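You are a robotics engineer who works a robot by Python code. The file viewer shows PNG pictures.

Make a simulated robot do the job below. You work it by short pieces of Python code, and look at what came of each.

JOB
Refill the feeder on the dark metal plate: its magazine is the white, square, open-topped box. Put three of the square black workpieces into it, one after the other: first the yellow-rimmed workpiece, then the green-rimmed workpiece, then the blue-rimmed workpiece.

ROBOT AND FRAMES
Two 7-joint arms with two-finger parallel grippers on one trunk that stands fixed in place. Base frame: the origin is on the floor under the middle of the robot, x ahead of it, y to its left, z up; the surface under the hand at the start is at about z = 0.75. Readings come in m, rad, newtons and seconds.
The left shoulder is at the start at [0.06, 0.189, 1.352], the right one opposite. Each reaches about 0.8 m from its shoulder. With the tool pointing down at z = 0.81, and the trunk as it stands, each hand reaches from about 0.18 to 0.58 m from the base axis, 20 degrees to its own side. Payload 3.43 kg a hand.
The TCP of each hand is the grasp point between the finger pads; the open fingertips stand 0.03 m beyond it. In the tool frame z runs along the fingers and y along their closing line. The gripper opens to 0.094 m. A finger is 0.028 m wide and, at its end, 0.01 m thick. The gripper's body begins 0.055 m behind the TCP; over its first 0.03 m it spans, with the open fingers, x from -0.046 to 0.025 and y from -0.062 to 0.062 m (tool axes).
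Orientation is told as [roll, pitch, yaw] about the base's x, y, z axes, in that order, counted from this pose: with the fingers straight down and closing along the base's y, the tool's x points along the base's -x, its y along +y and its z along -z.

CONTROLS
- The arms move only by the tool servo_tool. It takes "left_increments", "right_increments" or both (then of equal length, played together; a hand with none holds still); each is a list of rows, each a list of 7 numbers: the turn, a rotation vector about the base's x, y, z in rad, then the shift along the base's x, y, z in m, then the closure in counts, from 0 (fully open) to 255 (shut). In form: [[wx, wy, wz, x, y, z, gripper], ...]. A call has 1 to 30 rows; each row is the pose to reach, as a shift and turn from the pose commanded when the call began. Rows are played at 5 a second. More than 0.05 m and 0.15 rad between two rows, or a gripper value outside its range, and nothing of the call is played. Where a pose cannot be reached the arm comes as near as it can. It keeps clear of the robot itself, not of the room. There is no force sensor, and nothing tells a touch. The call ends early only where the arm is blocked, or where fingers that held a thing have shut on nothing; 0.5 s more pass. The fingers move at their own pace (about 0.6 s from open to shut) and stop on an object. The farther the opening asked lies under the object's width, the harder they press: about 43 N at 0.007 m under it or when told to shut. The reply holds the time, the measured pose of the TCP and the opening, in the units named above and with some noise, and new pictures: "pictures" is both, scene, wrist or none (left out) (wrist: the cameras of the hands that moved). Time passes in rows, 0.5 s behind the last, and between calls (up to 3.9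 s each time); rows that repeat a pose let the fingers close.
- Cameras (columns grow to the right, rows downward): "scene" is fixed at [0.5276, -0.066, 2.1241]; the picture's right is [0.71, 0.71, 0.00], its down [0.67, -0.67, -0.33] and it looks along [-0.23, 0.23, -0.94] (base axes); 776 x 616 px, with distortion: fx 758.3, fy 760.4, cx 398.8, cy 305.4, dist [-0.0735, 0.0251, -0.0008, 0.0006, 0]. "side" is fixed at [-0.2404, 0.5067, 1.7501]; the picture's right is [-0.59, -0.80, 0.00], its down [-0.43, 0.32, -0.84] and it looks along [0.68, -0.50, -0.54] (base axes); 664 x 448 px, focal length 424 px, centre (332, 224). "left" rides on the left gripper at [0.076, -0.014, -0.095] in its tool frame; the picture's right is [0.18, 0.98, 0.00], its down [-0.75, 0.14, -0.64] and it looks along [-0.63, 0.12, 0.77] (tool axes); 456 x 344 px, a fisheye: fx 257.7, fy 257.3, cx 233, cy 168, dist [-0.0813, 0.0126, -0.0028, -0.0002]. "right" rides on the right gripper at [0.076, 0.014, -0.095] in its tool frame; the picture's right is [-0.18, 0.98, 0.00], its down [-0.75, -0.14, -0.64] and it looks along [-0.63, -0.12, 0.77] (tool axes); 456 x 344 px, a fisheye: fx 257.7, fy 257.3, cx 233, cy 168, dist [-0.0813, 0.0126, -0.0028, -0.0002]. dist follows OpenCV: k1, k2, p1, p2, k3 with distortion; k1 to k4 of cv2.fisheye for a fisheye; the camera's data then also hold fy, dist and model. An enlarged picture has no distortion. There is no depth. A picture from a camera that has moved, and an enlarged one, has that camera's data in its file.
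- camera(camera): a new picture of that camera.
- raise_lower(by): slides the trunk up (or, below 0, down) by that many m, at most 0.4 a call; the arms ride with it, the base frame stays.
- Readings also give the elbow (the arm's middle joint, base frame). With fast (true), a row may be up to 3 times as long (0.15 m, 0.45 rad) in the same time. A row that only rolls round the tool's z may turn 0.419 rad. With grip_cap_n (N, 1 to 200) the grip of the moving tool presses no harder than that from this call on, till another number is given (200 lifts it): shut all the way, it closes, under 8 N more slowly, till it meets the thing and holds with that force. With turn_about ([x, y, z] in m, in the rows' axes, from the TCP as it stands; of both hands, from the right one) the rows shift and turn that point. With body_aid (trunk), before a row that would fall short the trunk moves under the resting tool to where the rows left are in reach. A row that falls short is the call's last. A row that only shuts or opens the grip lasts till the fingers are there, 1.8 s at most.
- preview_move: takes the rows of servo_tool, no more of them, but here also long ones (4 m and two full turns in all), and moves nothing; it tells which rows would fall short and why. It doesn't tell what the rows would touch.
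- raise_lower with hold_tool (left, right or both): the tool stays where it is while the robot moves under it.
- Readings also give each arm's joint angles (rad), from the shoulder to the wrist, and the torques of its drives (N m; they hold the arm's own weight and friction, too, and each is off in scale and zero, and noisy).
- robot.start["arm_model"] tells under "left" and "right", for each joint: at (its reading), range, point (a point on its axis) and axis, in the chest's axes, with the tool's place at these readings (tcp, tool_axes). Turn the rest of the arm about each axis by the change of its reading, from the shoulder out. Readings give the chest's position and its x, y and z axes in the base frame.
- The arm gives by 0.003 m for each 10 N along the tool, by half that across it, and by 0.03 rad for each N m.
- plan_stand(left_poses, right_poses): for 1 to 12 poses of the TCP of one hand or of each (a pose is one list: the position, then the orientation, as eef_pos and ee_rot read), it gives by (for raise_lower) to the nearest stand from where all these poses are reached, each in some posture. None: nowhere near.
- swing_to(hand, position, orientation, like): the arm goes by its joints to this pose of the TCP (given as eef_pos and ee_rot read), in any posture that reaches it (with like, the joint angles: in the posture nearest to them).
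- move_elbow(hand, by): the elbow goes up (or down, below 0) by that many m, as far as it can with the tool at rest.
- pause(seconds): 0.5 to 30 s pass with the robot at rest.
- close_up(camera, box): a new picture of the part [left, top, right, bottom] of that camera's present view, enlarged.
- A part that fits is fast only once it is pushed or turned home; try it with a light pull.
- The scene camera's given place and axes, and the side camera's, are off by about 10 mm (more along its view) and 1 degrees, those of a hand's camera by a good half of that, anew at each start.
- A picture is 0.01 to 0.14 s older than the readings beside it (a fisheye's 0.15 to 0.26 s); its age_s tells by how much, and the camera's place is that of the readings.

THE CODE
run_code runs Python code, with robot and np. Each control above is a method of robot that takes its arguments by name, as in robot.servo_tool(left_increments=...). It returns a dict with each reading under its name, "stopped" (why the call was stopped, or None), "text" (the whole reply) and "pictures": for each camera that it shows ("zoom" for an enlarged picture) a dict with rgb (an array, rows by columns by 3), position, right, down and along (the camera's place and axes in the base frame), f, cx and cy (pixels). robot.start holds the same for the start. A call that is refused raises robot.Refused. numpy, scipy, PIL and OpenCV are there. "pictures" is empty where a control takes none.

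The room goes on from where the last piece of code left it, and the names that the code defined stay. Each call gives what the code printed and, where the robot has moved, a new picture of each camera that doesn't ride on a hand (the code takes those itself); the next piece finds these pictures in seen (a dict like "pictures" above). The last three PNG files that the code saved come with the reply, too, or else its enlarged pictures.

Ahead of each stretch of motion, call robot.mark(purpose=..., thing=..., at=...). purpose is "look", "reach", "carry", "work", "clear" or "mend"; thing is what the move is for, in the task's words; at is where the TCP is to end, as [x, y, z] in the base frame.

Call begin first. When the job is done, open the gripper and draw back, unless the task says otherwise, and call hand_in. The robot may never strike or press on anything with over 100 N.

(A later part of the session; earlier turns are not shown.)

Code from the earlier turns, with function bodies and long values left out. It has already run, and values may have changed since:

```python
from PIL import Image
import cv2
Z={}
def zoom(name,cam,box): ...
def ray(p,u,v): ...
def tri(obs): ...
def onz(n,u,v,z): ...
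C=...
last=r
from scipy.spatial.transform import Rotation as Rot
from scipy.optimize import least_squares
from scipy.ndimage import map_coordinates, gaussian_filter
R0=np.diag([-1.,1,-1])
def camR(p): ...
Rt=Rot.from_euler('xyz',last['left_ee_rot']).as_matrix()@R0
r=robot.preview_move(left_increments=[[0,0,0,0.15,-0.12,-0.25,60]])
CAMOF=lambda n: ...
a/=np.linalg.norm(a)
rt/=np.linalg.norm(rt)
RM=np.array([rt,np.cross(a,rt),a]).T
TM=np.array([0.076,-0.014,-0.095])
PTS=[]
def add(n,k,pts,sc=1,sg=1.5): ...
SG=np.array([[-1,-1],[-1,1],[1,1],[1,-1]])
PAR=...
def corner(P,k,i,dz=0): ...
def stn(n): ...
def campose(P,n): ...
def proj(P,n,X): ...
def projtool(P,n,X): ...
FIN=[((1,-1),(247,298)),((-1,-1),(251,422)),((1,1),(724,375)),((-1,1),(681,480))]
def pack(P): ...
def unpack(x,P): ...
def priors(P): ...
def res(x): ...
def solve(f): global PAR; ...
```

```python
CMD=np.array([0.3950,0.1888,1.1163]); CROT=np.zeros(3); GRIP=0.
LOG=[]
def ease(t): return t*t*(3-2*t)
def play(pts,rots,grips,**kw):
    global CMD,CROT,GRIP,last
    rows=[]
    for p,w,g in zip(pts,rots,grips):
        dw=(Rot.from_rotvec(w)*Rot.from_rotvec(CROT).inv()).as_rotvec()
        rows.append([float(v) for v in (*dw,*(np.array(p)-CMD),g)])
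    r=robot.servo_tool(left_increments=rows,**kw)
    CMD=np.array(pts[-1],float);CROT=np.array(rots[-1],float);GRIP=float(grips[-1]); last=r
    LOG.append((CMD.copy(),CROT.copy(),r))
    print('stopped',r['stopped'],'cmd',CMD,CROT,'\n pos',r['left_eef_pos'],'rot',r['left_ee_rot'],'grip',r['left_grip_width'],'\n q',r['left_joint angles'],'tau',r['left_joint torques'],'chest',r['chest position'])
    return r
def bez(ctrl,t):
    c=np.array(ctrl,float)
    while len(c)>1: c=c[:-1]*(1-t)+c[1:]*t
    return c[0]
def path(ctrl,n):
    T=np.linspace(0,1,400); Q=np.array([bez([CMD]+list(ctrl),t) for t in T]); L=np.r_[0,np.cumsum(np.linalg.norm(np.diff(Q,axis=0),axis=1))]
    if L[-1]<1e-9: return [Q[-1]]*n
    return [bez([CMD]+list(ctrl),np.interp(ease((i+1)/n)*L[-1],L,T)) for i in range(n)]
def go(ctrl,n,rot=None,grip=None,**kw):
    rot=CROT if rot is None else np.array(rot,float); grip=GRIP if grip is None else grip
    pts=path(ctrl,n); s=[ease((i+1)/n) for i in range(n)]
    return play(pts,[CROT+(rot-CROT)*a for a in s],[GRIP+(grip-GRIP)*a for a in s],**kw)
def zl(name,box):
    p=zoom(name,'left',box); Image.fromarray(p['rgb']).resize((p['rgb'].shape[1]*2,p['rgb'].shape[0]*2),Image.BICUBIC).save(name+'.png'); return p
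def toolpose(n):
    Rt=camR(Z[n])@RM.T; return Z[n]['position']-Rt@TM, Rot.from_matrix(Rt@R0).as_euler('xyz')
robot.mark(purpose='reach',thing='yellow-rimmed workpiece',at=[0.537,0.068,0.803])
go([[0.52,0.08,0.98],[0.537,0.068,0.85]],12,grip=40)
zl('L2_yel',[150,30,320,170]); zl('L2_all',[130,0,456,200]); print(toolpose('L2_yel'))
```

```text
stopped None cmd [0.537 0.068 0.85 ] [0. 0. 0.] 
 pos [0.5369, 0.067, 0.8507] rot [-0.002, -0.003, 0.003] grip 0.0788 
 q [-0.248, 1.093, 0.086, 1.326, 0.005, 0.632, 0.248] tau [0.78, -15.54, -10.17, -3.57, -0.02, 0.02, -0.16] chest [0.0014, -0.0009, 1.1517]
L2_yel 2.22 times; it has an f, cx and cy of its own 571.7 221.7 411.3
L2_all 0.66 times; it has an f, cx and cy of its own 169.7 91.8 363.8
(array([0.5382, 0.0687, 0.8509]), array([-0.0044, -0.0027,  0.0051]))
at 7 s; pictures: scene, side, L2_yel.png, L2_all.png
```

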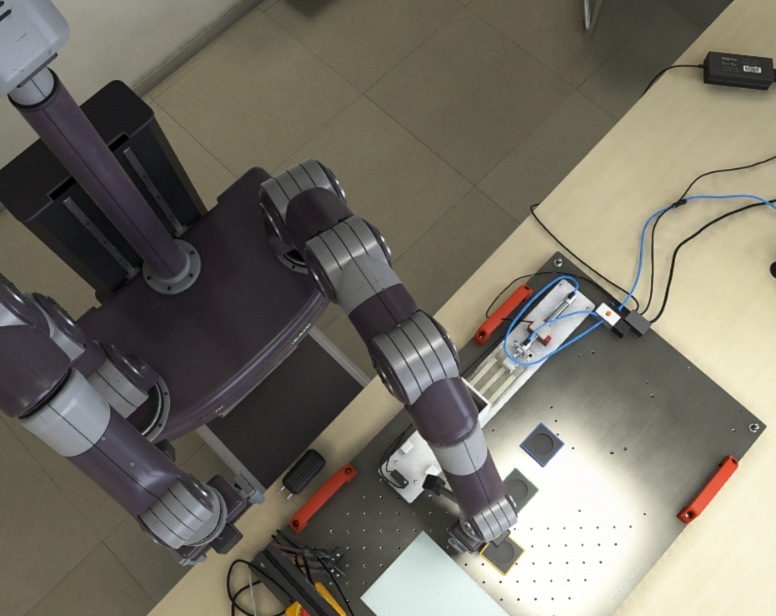

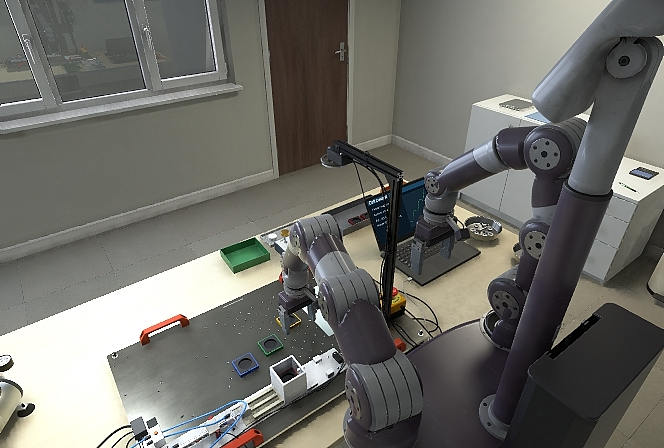

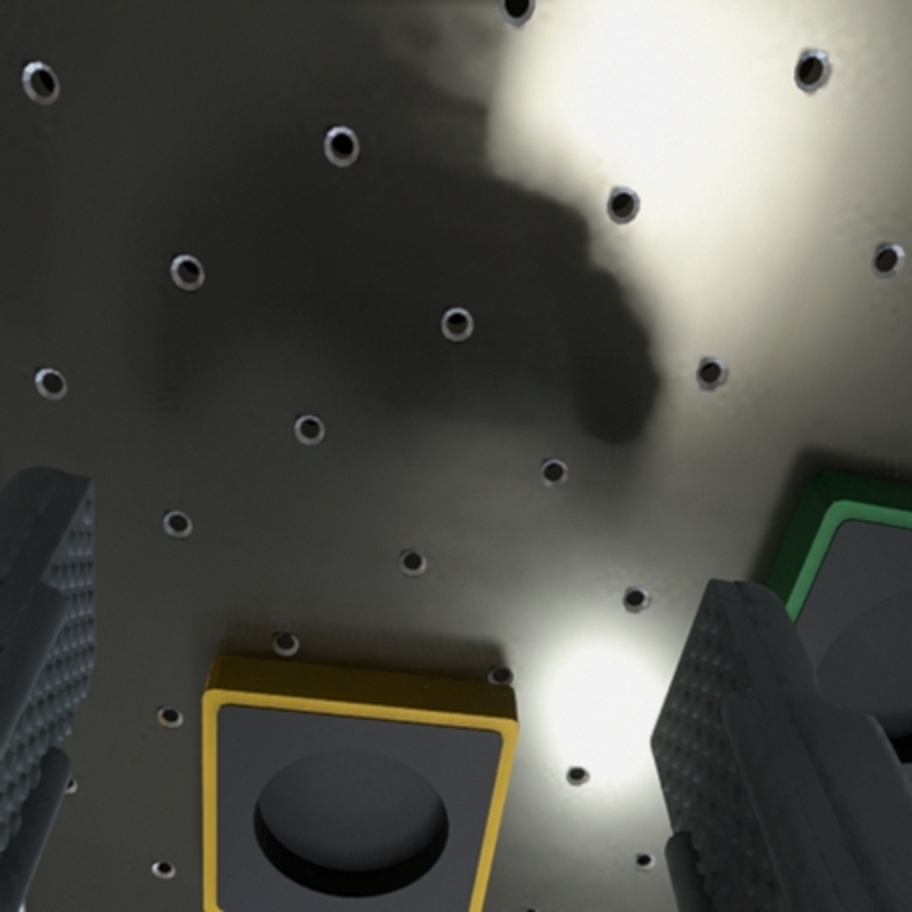

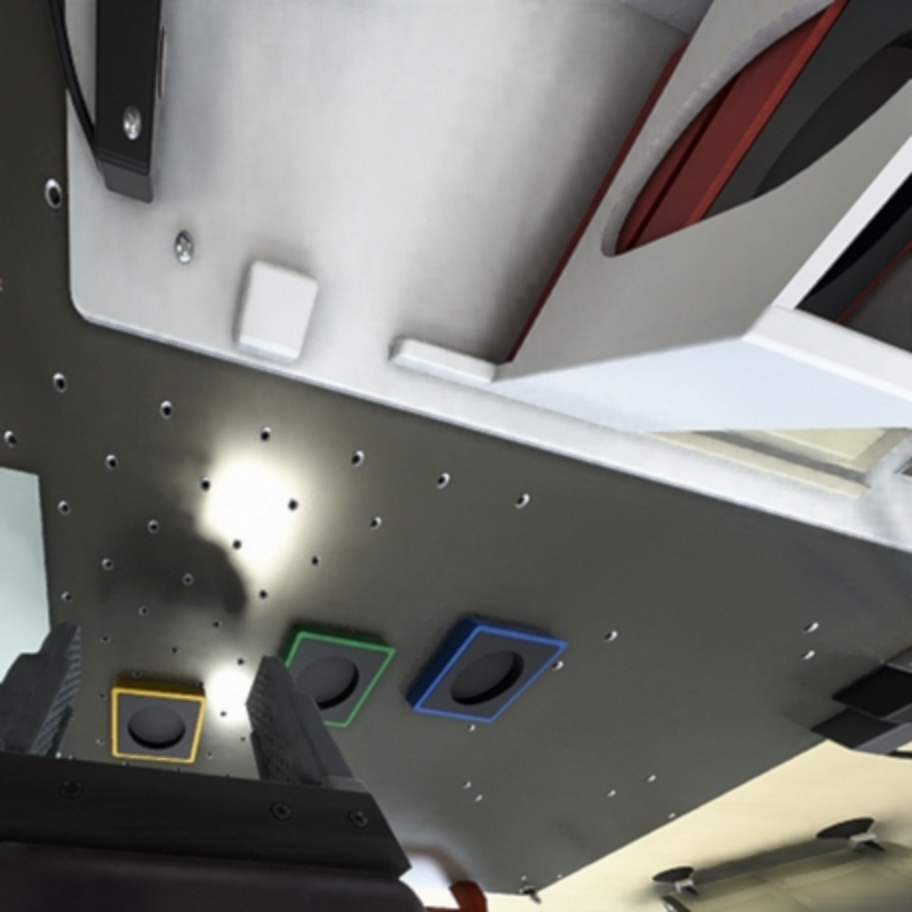

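```python
zl('L2_y2',[170,115,270,190]); zl('L2_gb',[270,90,440,190])
zoom('s2','scene',[440,410,590,590])
for k in ('grn','blu','mag','magi'): print(k,np.round(2*proj(PAR,'L2_all',[corner(PAR,k,i) for i in range(4)])).tolist())
```

```text
L2_y2 4.39 times; it has an f, cx and cy of its own 1131.8 289.1 300.1
L2_gb 1.66 times; it has an f, cx and cy of its own 426.6 -62.1 299.6
s2 3.35 times; it has an f, cx and cy of its own 2541.7 -6.2 -350.3
grn [[286.0, 634.0], [381.0, 651.0], [334.0, 727.0], [254.0, 715.0]]
blu [[459.0, 629.0], [549.0, 645.0], [475.0, 722.0], [398.0, 711.0]]
mag [[1651.0, -883.0], [1941.0, -400.0], [913.0, 445.0], [678.0, 366.0]]
magi [[1526.0, -657.0], [1788.0, -307.0], [930.0, 415.0], [720.0, 340.0]]
at 7 s; pictures: L2_y2.png, L2_gb.png, s2.png
```

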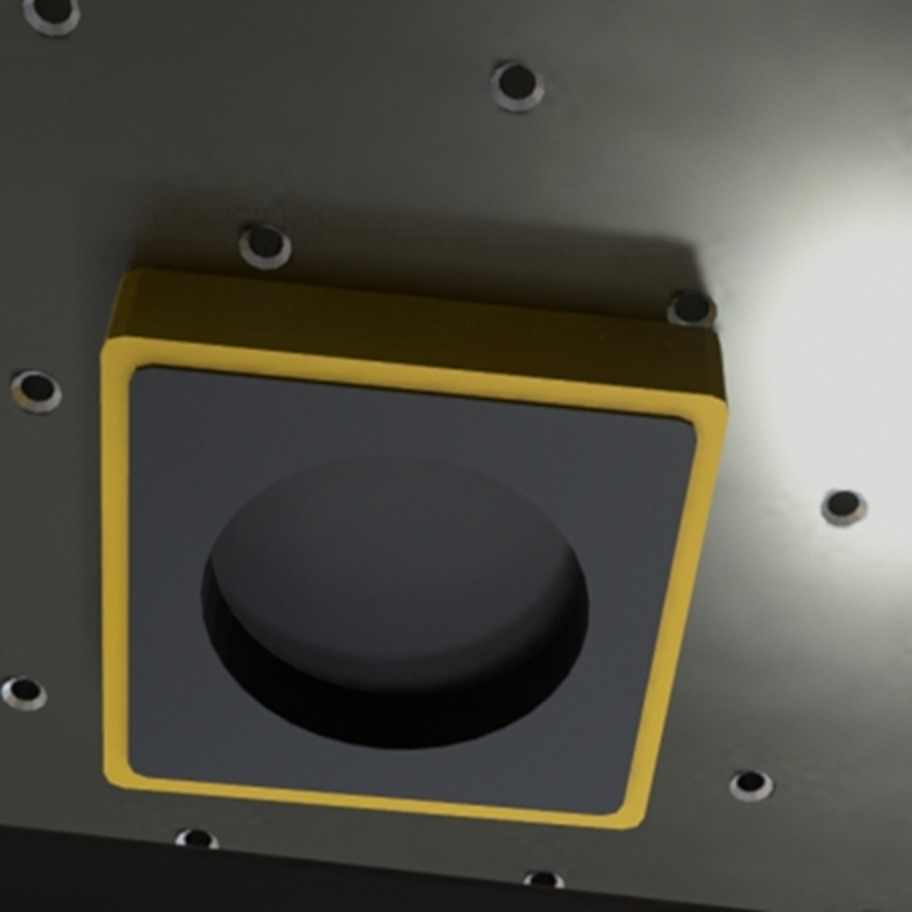

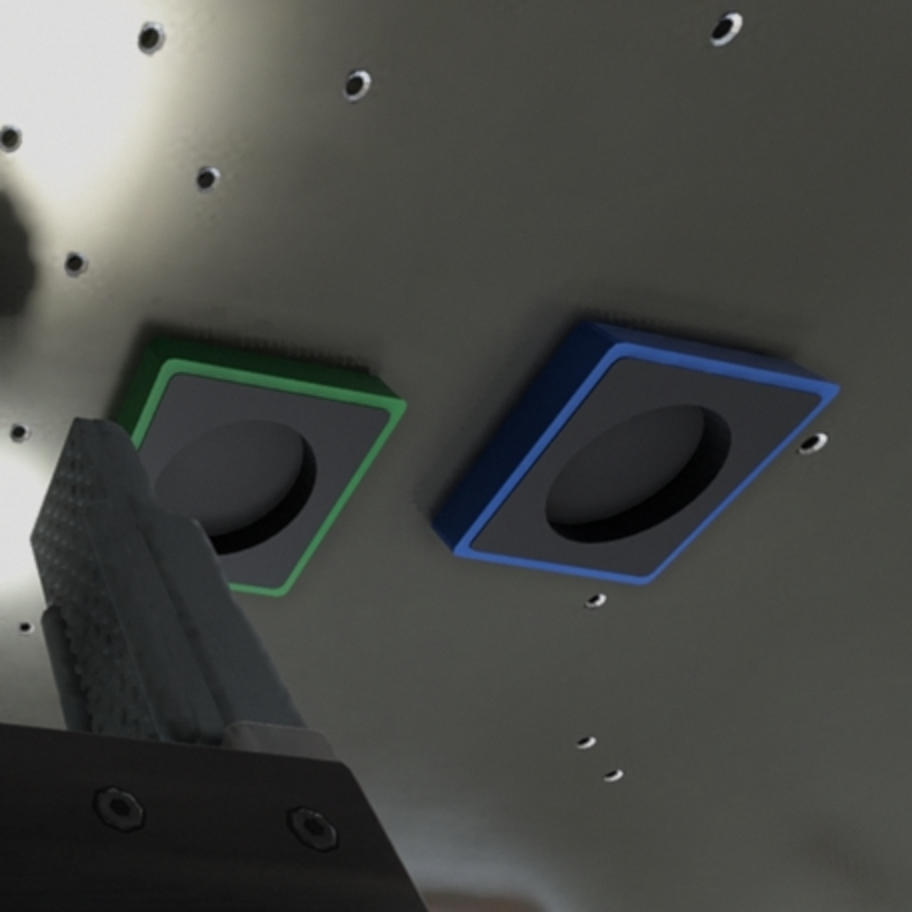

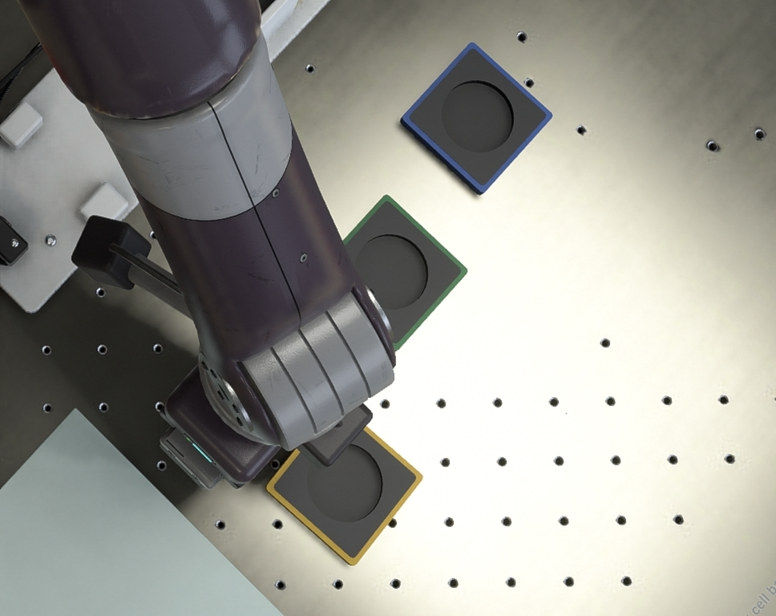

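```python
PAR['yel2']=np.array([0.615,0.065,0.05]); PAR[stn('L2_y2')]=np.zeros(6)
add('L2_y2','yel2',[(101,334),(731,399),(639,830),(105,786)],2)
add('L2_gb','grn',[(165,357),(410,401),(284,597),None],2)
add('L2_gb','blu',[(616,341),(843,387),(648,585),(450,555)],2)
add('s2','yel2',[(266,487),None,(424,477),(353,567)])
add('L2_all','magi',[None,None,None,(797,310)],2,3)
s=solve(res)
def overlay(n,objs,sc=2,name=None,extra=[]):
    im=cv2.resize(Z[n]['rgb'],None,fx=sc,fy=sc,interpolation=cv2.INTER_CUBIC)
    for k in objs:
        k,dz=(k,0) if isinstance(k,str) else k
        q=proj(PAR,n,[corner(PAR,k,i,dz) for i in range(4)])*sc
        cv2.polylines(im,[np.round((q-0.5)*16).astype(np.int32)],True,(255,0,255),1,cv2.LINE_AA,4)
    for X in extra:
        q=proj(PAR,n,X)*sc
        cv2.polylines(im,[np.round((q-0.5)*16).astype(np.int32)],True,(0,255,255),1,cv2.LINE_AA,4)
    Image.fromarray(im).save((name or n+'_ov')+'.png')
def cray(n,u,v):
    o,Rr=campose(PAR,n); p=Z[n]; d=Rr@np.array([(u-p['cx'])/p['f'],(v-p['cy'])/p['f'],1]); return o,d/np.linalg.norm(d)
def cz(n,u,v,z):
    o,d=cray(n,u,v); return o+d*(z-o[2])/d[2]
def ctri(obs):
    A=np.zeros((3,3));b=np.zeros(3); rs=[]
    for n,u,v in obs:
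        o,d=cray(n,u,v); M=np.eye(3)-np.outer(d,d); A+=M;b+=M@o; rs.append((o,M))
    X=np.linalg.solve(A,b)
    return X,[round(float(np.linalg.norm(M@(X-o))*1000),1) for o,M in rs]
print(ctri([('L2_gb',813/2,443/2),('s0',567,233),('L1_pcs',827/2,557/2),('d0',131,260)]))
print(ctri([('L2_gb',596/2,601/2),('s0',615,277),('L1_pcs',801/2,644/2)]))
overlay('L2_gb',['grn','blu',('blu',-0.015),('grn',-0.015)]); overlay('L2_y2',['yel2',('yel2',-0.015)])
```

```text
cost 48.122619922062725 253
scene [ 0.0132 -0.0128  0.0175 -0.0019  0.0004  0.0153] +- [0.0056 0.0058 0.0039 0.0071 0.007  0.0052]
side [-0.0077 -0.01   -0.0004 -0.0023 -0.0005  0.0061] +- [0.0043 0.0041 0.0052 0.0048 0.0057 0.0054]
left [-0.0058  0.0081  0.0148  0.0043  0.0046 -0.0082] +- [0.0027 0.003  0.0038 0.0006 0.0011 0.0025]
right [ 0.0044  0.0011 -0.0127  0.0025 -0.0011  0.0151] +- [0.0072 0.0071 0.0064 0.004  0.0046 0.007 ]
mag [ 0.3926  0.1922 -0.0009] +- [0.0014 0.0009 0.0047]
yel [ 0.531   0.0709 -0.0029] +- [0.0016 0.0009 0.0094]
grn [0.5511 0.1605 0.0016] +- [0.0016 0.0009 0.0074]
blu [0.5314 0.2503 0.0025] +- [0.0017 0.0011 0.007 ]
dim [0.0558 0.0666 0.058  0.7892 0.8611] +- [0.0003 0.0003 0.0003 0.0028 0.0027]
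fin [0.0137 0.0471 0.03  ] +- [0.0004 0.0007 0.0015]
st_[0.3197 0.1754 1.4098] [ 0.0001 -0.0002 -0.0007  0.0004 -0.     -0.0002] +- [0.0013 0.0013 0.0015 0.0007 0.0006 0.0007]
st_[0.3201 0.1745 1.2114] [ 0.0005  0.0005  0.0008 -0.0009  0.0003  0.0003] +- [0.0013 0.0013 0.0014 0.0007 0.0006 0.0007]
yel2 [0.6018 0.0687 0.0539] +- [0.0017 0.0009 0.006 ]
st_[0.462  0.0547 0.9458] [-0.0004 -0.0004 -0.0002  0.0003 -0.0003 -0.    ] +- [0.0014 0.0014 0.0014 0.0007 0.0007 0.0007]
(array([0.5304, 0.2858, 0.786 ]), [13.2, 9.2, 4.7, 2.3])
(array([0.5745, 0.2853, 0.7766]), [0.3, 0.4, 0.5])
at 7 s; pictures: L2_gb_ov.png, L2_y2_ov.png
```

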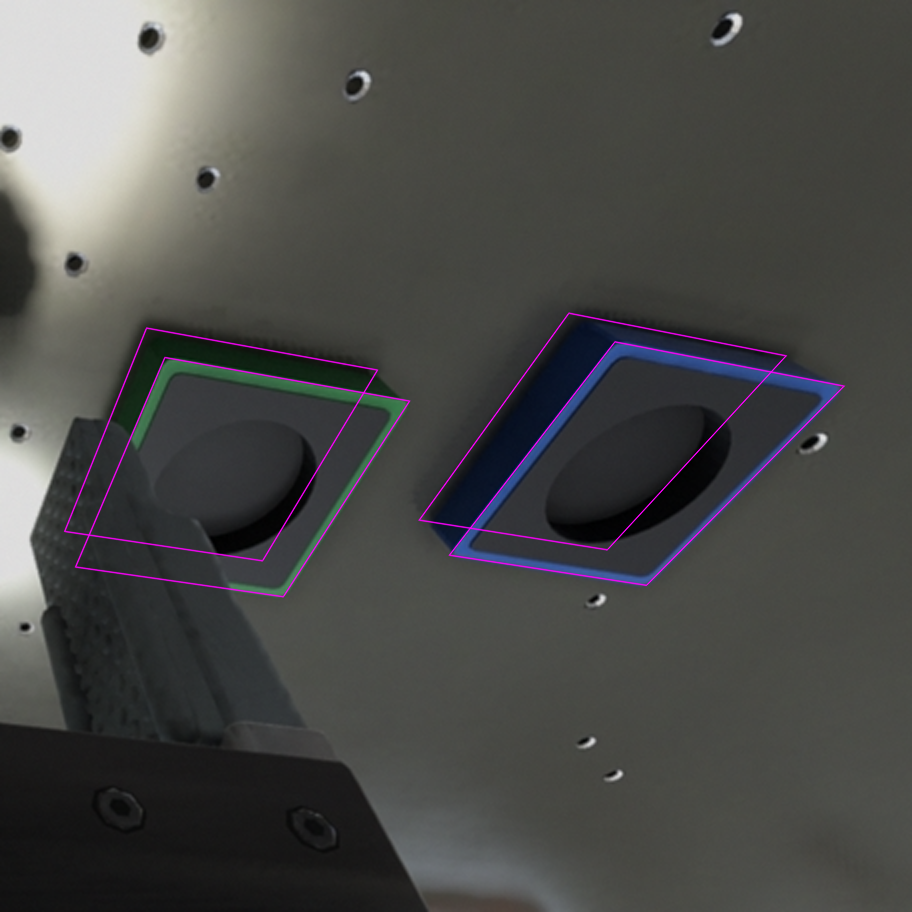

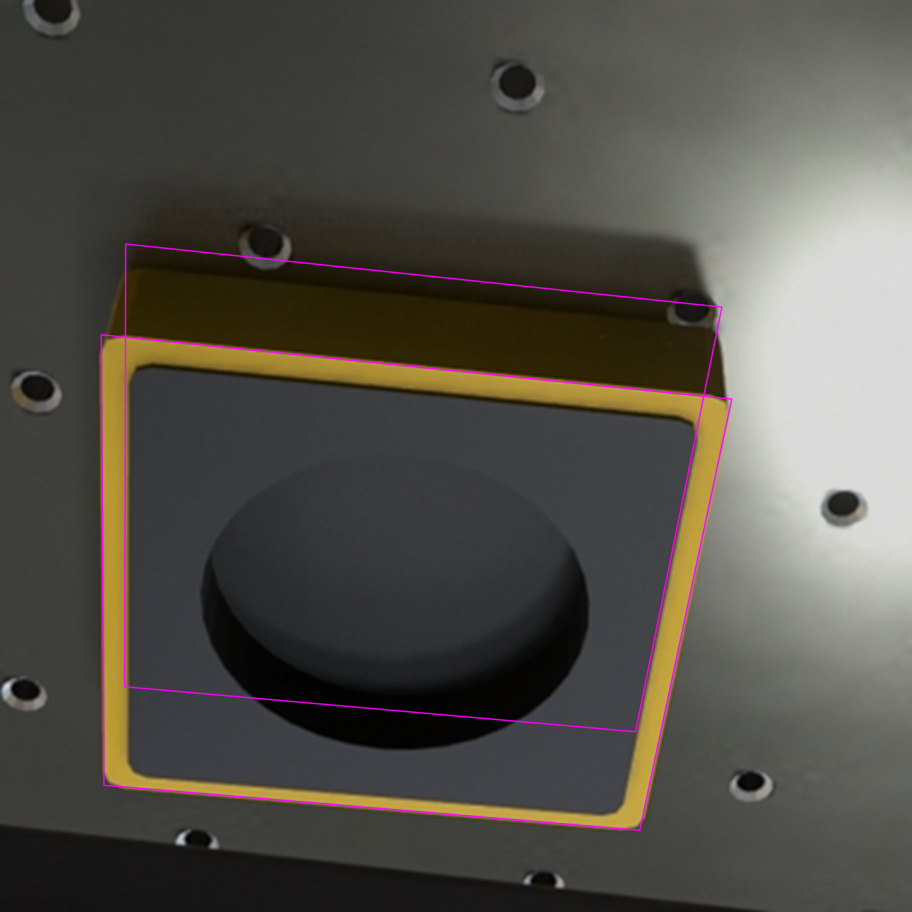

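```python
from scipy.ndimage import gaussian_laplace, maximum_filter, label
def gray(n): return Z[n]['rgb'].astype(float).mean(2)
def hole_refine(n,X):
    c=proj(PAR,n,X); J=np.array([proj(PAR,n,X+[1e-3,0,0])-c,proj(PAR,n,X+[0,1e-3,0])-c]).T # px per mm
    g=gray(n); H,W=g.shape
    t=np.arange(-6,6.01,0.1); A,B=np.meshgrid(t,t); U=c[0]+J[0,0]*A+J[0,1]*B; V=c[1]+J[1,0]*A+J[1,1]*B
    if U.min()<0 or V.min()<0 or U.max()>W or V.max()>H: return None
    pa=map_coordinates(g,[V-0.5,U-0.5],order=1); sm=gaussian_filter(pa,6)
    m=np.where(A**2+B**2<2.5**2,sm,1e9); i=np.unravel_index(m.argmin(),m.shape)
    rr=np.hypot(A-A[i],B-B[i]); lo=pa[rr<0.6].mean(); hi=np.percentile(pa[(rr>2.0)&(rr<2.6)],30)
    if hi-lo<18: return None
    w=np.clip((lo+hi)/2-pa,0,(hi-lo)/4)*(rr<2.2)
    return np.array([(U*w).sum(),(V*w).sum()])/w.sum(), np.sqrt(abs(np.linalg.det(J)))
seeds=[('s0',q) for q in [(546,147),(560,190),(615,277),(737,292),(363,219),(315,271),(267,322),(319,322),(218,374),(270,374),(321,374),(14,429),(66,428),(168,427),(220,427),(271,426),(323,426),(14,482),(66,481),(118,481),(170,481),(222,480),(377,478),(637,475),(14,535),(66,535),(119,535),(171,534),(224,534),(380,532),(433,531),(485,531),(537,530),(590,530),(642,529),(695,528),(748,527),(225,589),(278,588),(331,587),(383,587),(436,587),(489,586),(541,585),(595,585),(647,584),(700,583),(753,582)]]
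seeds+=[('L2_yel',(u/2,v/2)) for u,v in [(187,272),(457,324),(310,429),(553,471),(177,524),(413,562)]]
HX=[]
for n,q in seeds:
    X=cz(n,*q,0.7766)
    if all(np.linalg.norm(X-h)>0.006 for h in HX): HX.append(X)
def find_holes(n):
    out=[]
    for j,X in enumerate(HX):
        o,Rr=campose(PAR,n)
        if (X-o)@Rr[:,2]<0.02: continue
        h=hole_refine(n,X)
        if h is not None: out.append((j,*h[0],max(0.5,0.15*h[1])))
    return np.array(out)
HO={}
for n in ['s0','s2','d0','L_all','L1_pcs','L1_mag','L2_yel','L2_gb','L2_y2','L2_all','R_all','d_mag']:
    h=find_holes(n); print(n,len(h))
    if len(h): HO[n]=h
PAR['hz']=np.array([0.7766]); PAR['_holes']=np.array(HX)[:,:2].ravel(); H0=PAR['_holes'].copy()
def res2(x):
    P=unpack(x,PAR); r=[np.array(priors(P))]
    by={}
    for t in PTS: by.setdefault(t[0],[]).append(t)
    for n,L in by.items():
        q=proj(P,n,np.array([corner(P,t[1],t[2]) for t in L])); r.append(((q-np.array([t[3:5] for t in L]))/np.array([t[5] for t in L])[:,None]).ravel())
    Hh=np.c_[P['_holes'].reshape(-1,2),np.full(len(HX),P['hz'][0])]
    for n,h in HO.items(): r.append(((proj(P,n,Hh[h[:,0].astype(int)])-h[:,1:3])/h[:,3:4]).ravel())
    r.append((P['_holes']-H0)/0.1)
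    return np.concatenate(r)
def solve(f,show=True):
    global PAR
    s=least_squares(f,pack(PAR),x_scale=0.01,loss='soft_l1',f_scale=1.5,max_nfev=40); PAR=unpack(s.x,PAR)
    sd=unpack(np.sqrt(np.diag(np.linalg.pinv(s.jac.T@s.jac))),PAR)
    print('cost',s.cost,len(s.fun))
    for k in PAR:
        if k[0]!='_' and show: print(k,PAR[k],'+-',sd[k])
    return s
s=solve(res2)
Hh=np.c_[PAR['_holes'].reshape(-1,2),np.full(len(HX),PAR['hz'][0])]
for n,h in HO.items(): 
    e=np.linalg.norm(proj(PAR,n,Hh[h[:,0].astype(int)])-h[:,1:3],axis=1); print(n,np.round(np.median(e),2),np.round(e.max(),2))
zoom('d2','side',[250,285,340,360])
```

```text
s0 45
s2 29
d0 41
L_all 33
L1_pcs 33
L1_mag 2
L2_yel 14
L2_gb 6
L2_y2 2
L2_all 27
R_all 19
d_mag 8
cost 99.38720722170318 875
scene [ 0.0108 -0.0125  0.0201 -0.0015 -0.0024  0.0194] +- [0.003  0.0031 0.0036 0.0037 0.0041 0.0032]
side [-0.0025 -0.0112  0.0036 -0.0002  0.0074  0.0105] +- [0.0013 0.0033 0.0023 0.0033 0.0024 0.0029]
left [-0.0043  0.0074  0.0146  0.0044  0.0049 -0.0081] +- [0.0014 0.0026 0.0031 0.0005 0.0011 0.0025]
right [ 0.0061 -0.     -0.0114 -0.0007  0.      0.011 ] +- [0.0044 0.0038 0.0037 0.0019 0.003  0.0039]
mag [ 0.3927  0.192  -0.0021] +- [0.0014 0.0007 0.0043]
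yel [ 0.5306  0.0708 -0.0031] +- [0.0015 0.0008 0.0096]
grn [0.5509 0.1601 0.0005] +- [0.0015 0.0008 0.0074]
blu [0.5312 0.2497 0.0009] +- [0.0015 0.0008 0.0069]
dim [0.0556 0.0665 0.0579 0.7897 0.8614] +- [0.0002 0.0002 0.0002 0.0026 0.0026]
fin [0.0137 0.0471 0.0299] +- [0.0004 0.0007 0.0015]
st_[0.3197 0.1754 1.4098] [ 0.0002  0.0006 -0.0003  0.0003 -0.     -0.0002] +- [0.0011 0.0012 0.0011 0.0006 0.0006 0.0006]
st_[0.3201 0.1745 1.2114] [ 0.0001 -0.0004  0.0018 -0.0008  0.0005  0.0001] +- [0.0011 0.0012 0.0012 0.0006 0.0006 0.0005]
yel2 [0.6014 0.0684 0.0522] +- [0.0015 0.0009 0.0055]
st_[0.462  0.0547 0.9458] [-0.0001 -0.0002 -0.0013  0.0004 -0.0004  0.0001] +- [0.0011 0.0012 0.0011 0.0006 0.0007 0.0007]
hz [0.7759] +- [0.0026]
s0 0.11 0.35
s2 0.15 2.39
d0 0.12 0.35
L_all 0.13 0.36
L1_pcs 0.13 0.81
L1_mag 0.6 0.73
L2_yel 0.17 1.77
L2_gb 0.25 0.44
L2_y2 0.11 0.2
L2_all 0.32 0.61
R_all 0.17 1.54
d_mag 0.13 1.6
d2 5.97 times; it has an f, cx and cy of its own 2530.5 553.0 -364.4
at 7 s; pictures: d2.png
```

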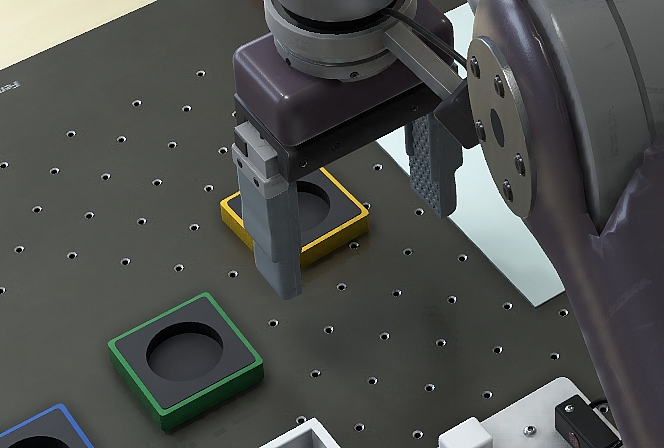

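```python
def tool_est(P,n):
    o,Rr=campose(P,n); e=P['left']; Rt=Rr@(RM@Rot.from_rotvec(e[:3]).as_matrix()).T
    return o-Rt@(TM+RM@e[3:]),Rt
def fingers(n,w):
    t,Rt=tool_est(PAR,n); fx,fy,fz=PAR['fin']; out=[]
    for sy in (-1,1):
        y=sy*(fy-0.047+w/2)
        out.append(t+np.array([[fx,y,fz],[-fx,y,fz],[-fx,y,fz-0.02],[fx,y,fz-0.02]])@Rt.T)
    return out
zoom('d2f','side',[278,298,323,340])
overlay('d2f',['yel2',('yel2',-0.013)],extra=fingers('L2_y2',0.0788))
overlay('L2_yel',['yel2'],extra=fingers('L2_y2',0.0788))
print(tool_est(PAR,'L2_y2'))
d=np.array([0.6014,0.0684,0.812])-CMD
print(robot.preview_move(left_increments=[[0,0,0.052,d[0],d[1],-0.01,40],[0,0,0.052,*d,40],[0,0,0.052,d[0]-0.01,d[1],0.02,40],[0,0,0.03,0,0.04,0.07,40],[0,0,0,0.393-CMD[0],0.192-CMD[1],0.08,40],[0,0,0,0.393-CMD[0],0.192-CMD[1],0.04,40]])['text'])
```

```text
d2f 10.67 times; it has an f, cx and cy of its own 4518.7 668.0 -789.3
(array([0.5386, 0.0681, 0.8511]), array([[-1.    , -0.0038,  0.0029],
       [-0.0038,  1.    , -0.0045],
       [-0.0029, -0.0045, -1.    ]]))
every row is in reach
at 7 s; pictures: scene, side, d2f.png, d2f_ov.png, L2_yel_ov.png
```

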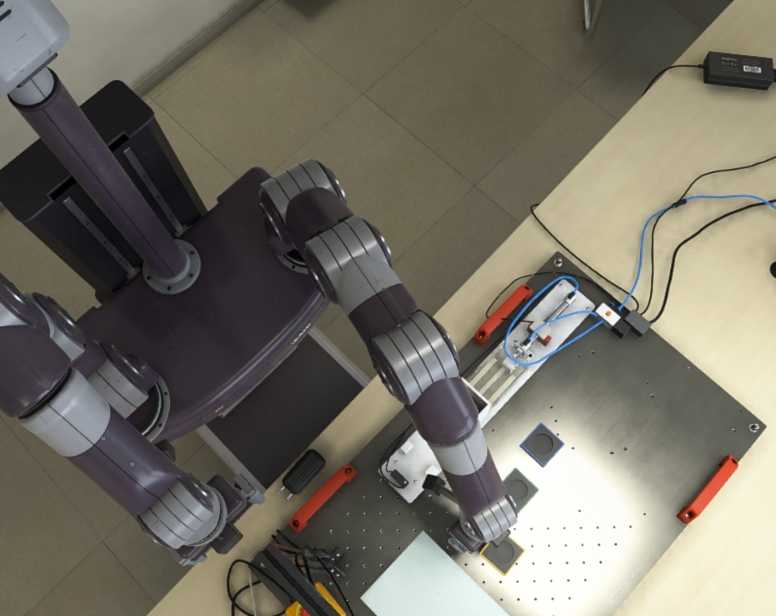

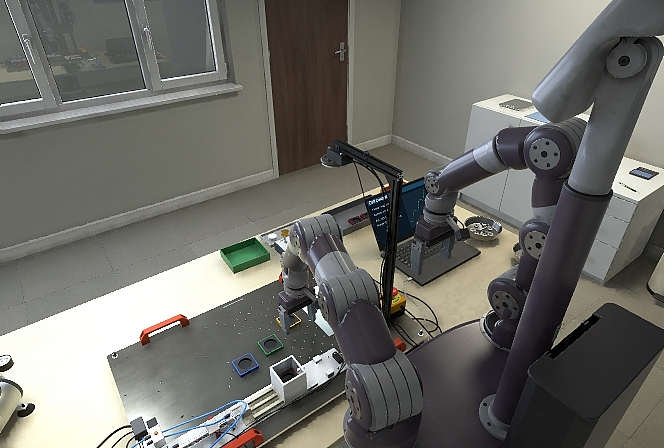

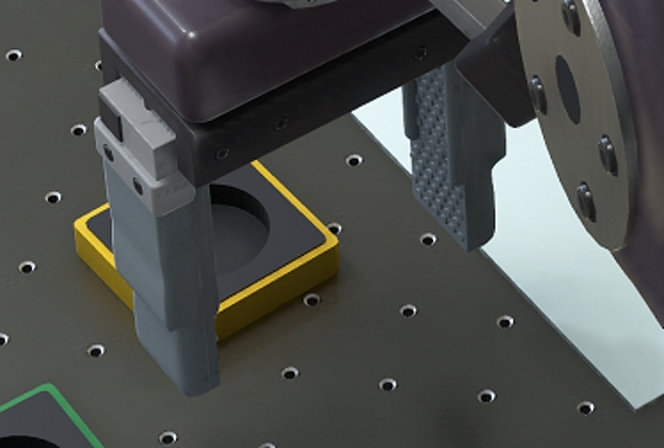

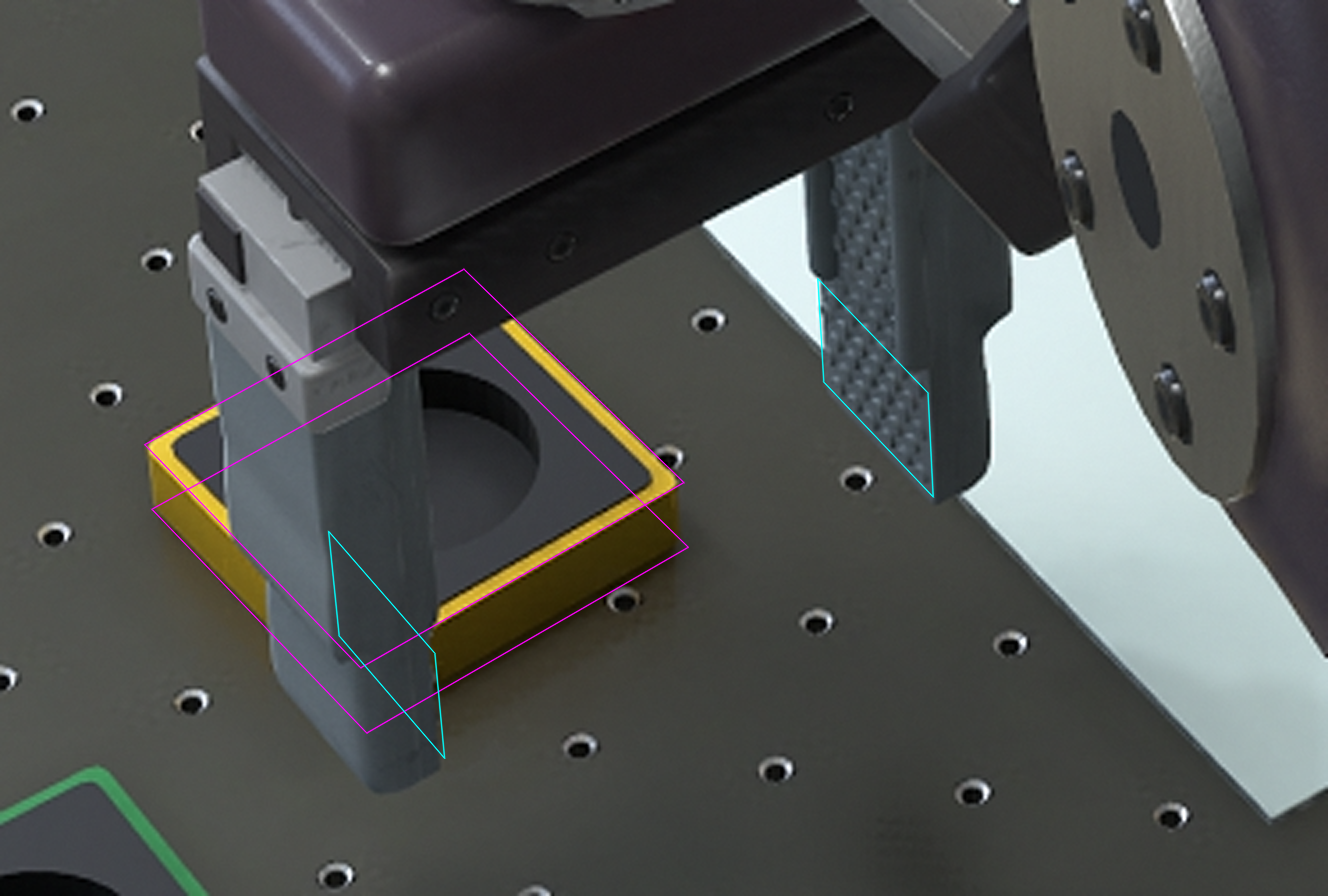

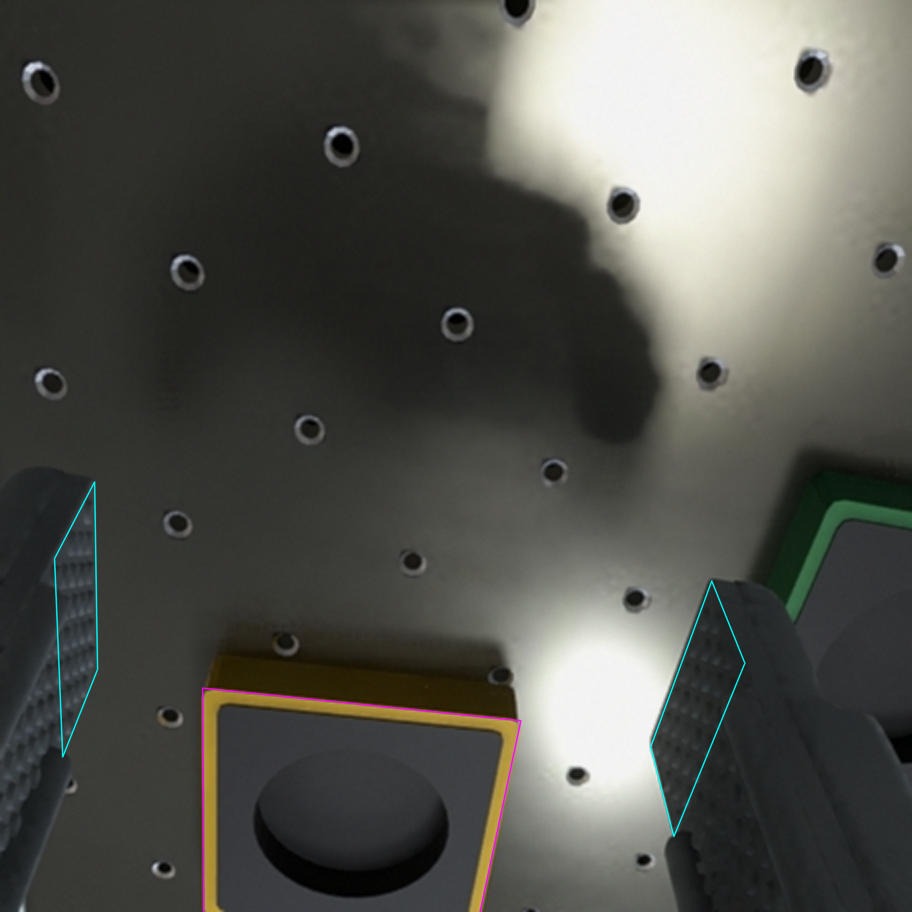

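```python
robot.mark(purpose='reach',thing='yellow-rimmed workpiece',at=[0.601,0.0685,0.8132])
go([[0.601,0.0685,0.845],[0.601,0.0685,0.8132]],7,rot=[0,0,0.051])
zl('L3',[140,70,310,190]); print(toolpose('L3'))
zoom('d3','side',[268,298,313,340])
overlay('L3',['yel2'],extra=fingers('L3',0.0788)); overlay('d3',['yel2',('yel2',-0.013)],extra=fingers('L3',0.0788))
```

```text
stopped None cmd [0.601  0.0685 0.8132] [0.    0.    0.051] 
 pos [0.5989, 0.0705, 0.8139] rot [0.001, 0.0, 0.05] grip 0.0788 
 q [-0.218, 1.443, -0.051, 0.867, -0.002, 0.878, 0.269] tau [0.51, -16.86, -11.29, -4.93, 0.02, 0.04, -0.15] chest [0.0015, -0.0008, 1.1517]
L3 2.39 times; it has an f, cx and cy of its own 615.1 251.6 332.7
(array([0.6006, 0.0708, 0.8151]), array([ 0.0018, -0.0012,  0.0486]))
d3 10.67 times; it has an f, cx and cy of its own 4518.7 774.7 -789.3
at 8 s; pictures: scene, side, d3.png, L3_ov.png, d3_ov.png
```

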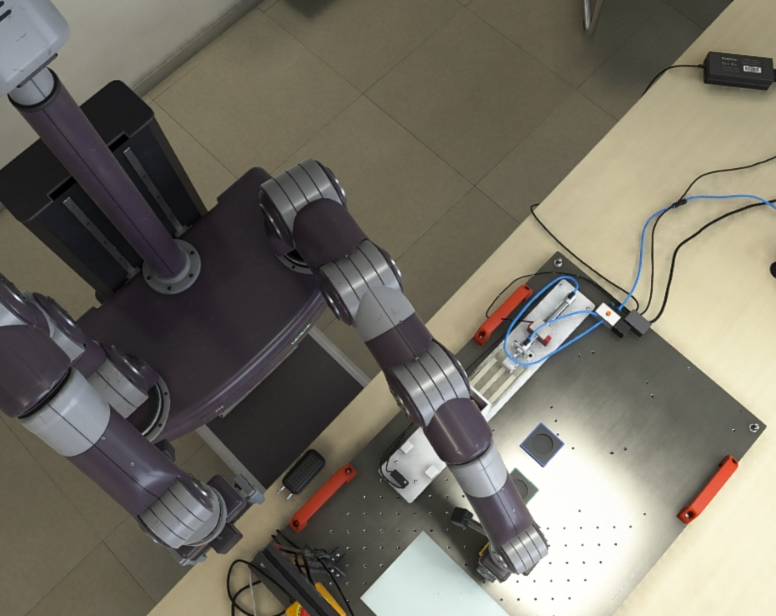

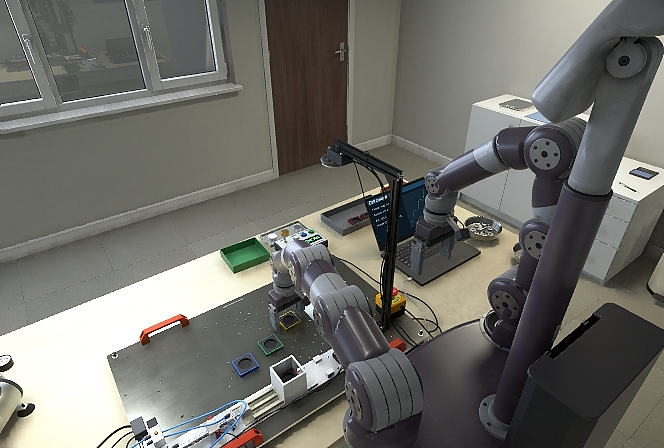

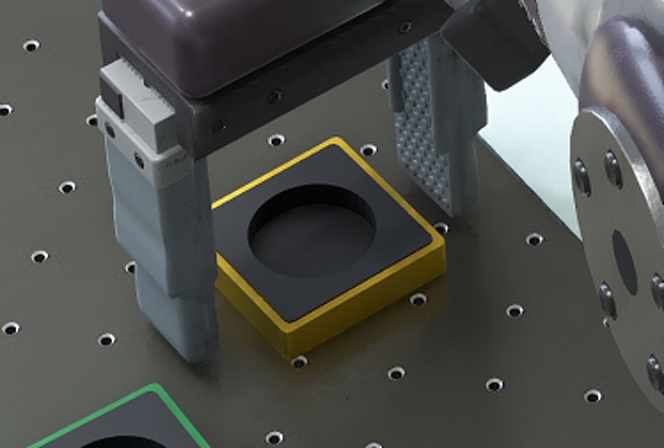

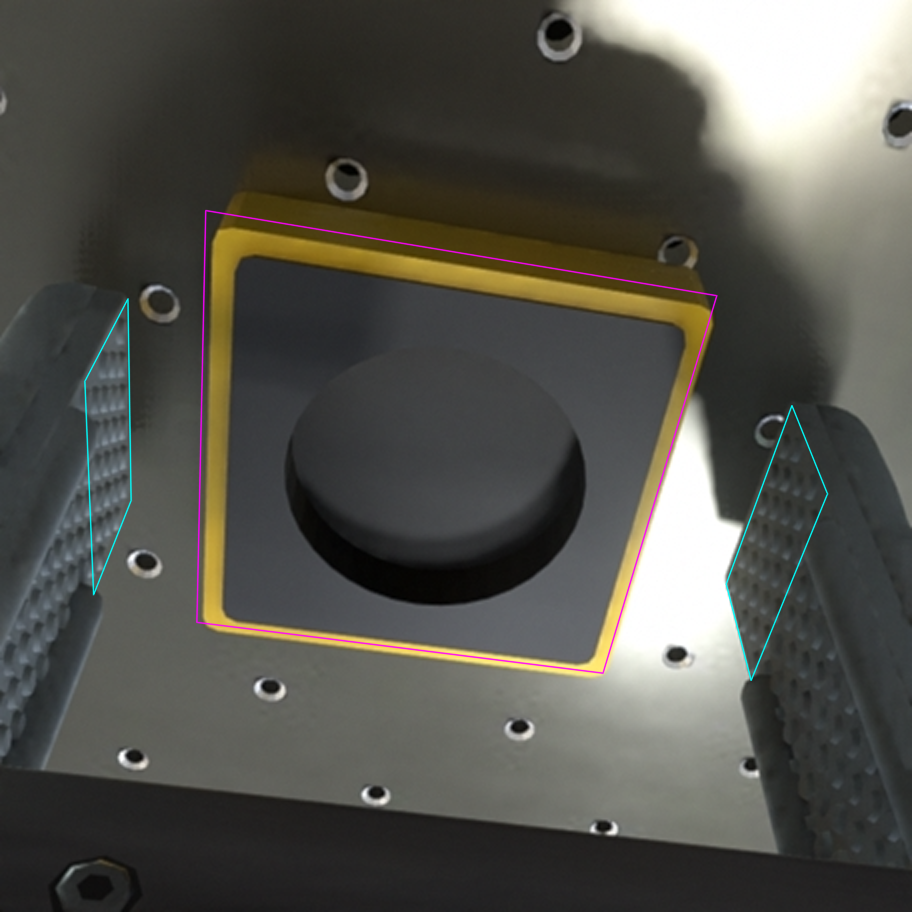

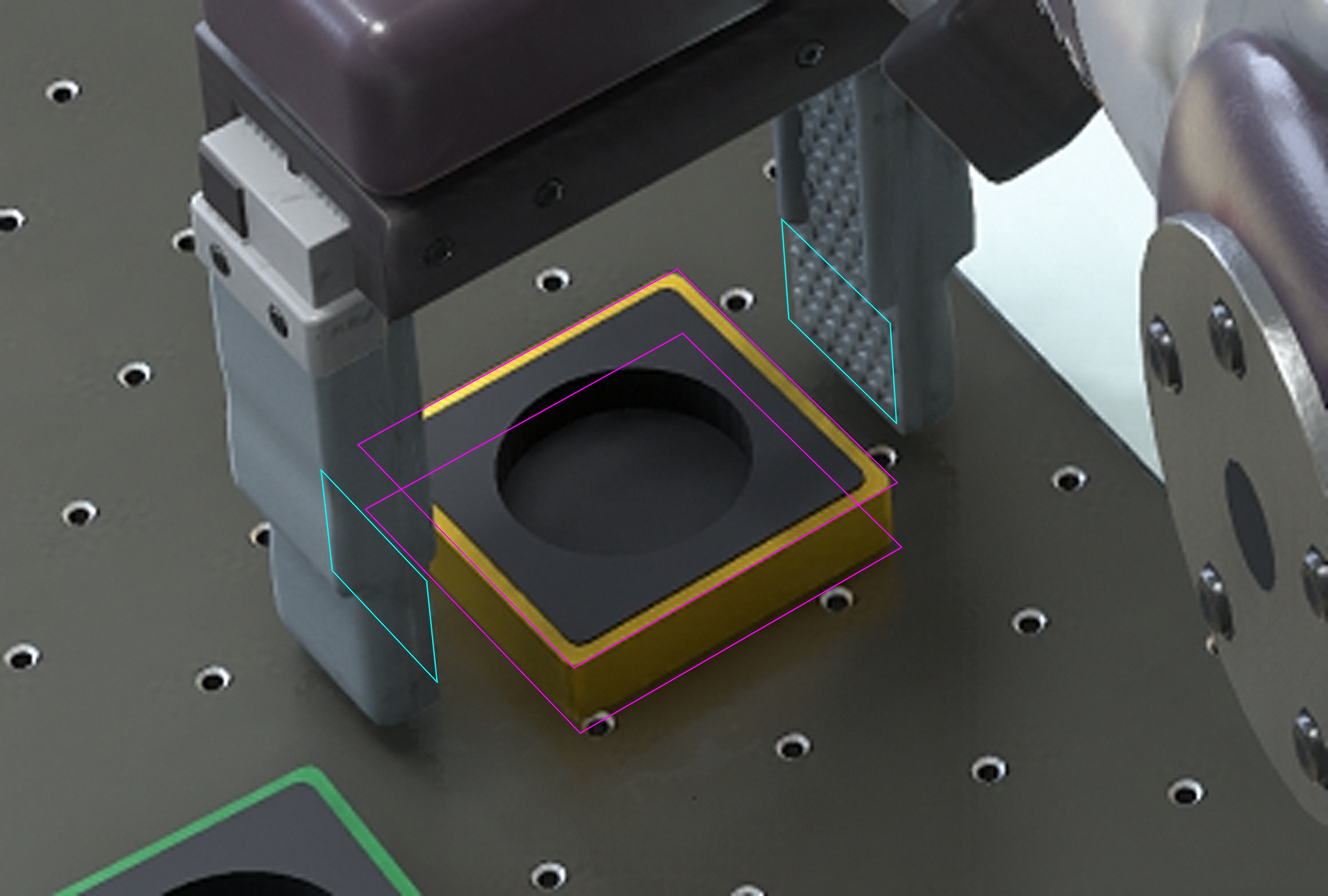

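```python
HX=list(np.c_[PAR['_holes'].reshape(-1,2),np.full(len(HX),PAR['hz'][0])])
def locate(ns,extra=None):
    campose(PAR,ns[0]); st=Z[ns[0]]['_st']; PAR.setdefault(st,np.zeros(6))
    for it in range(2):
        hs={n:find_holes(n) for n in ns}; hs={n:h for n,h in hs.items() if len(h)}
        def f(x):
            P=dict(PAR);P[st]=x; r=[x/np.array([.003]*3+[.0015]*3)]
            for n,h in hs.items(): r.append(((proj(P,n,np.array(HX)[h[:,0].astype(int)])-h[:,1:3])/h[:,3:4]).ravel())
            if extra: r.append(extra(P))
            return np.concatenate(r)
        s=least_squares(f,PAR[st],x_scale=0.001,loss='soft_l1'); PAR[st]=s.x
    t,Rt=tool_est(PAR,ns[0]); print('holes',{n:len(h) for n,h in hs.items()},'cost',round(s.cost,1),'tool',t,Rot.from_matrix(Rt@R0).as_euler('xyz'))
    return t,Rt
t,Rt=locate(['L3'])
overlay('L3',['yel2'],extra=fingers('L3',0.0788)); overlay('d3',['yel2',('yel2',-0.013)],extra=fingers('L3',0.0788))
```

```text
holes {'L3': 3} cost 2.5 tool [0.6    0.0704 0.8151] [ 0.0015 -0.0009  0.0536]
at 8 s; pictures: L3_ov.png, d3_ov.png
```

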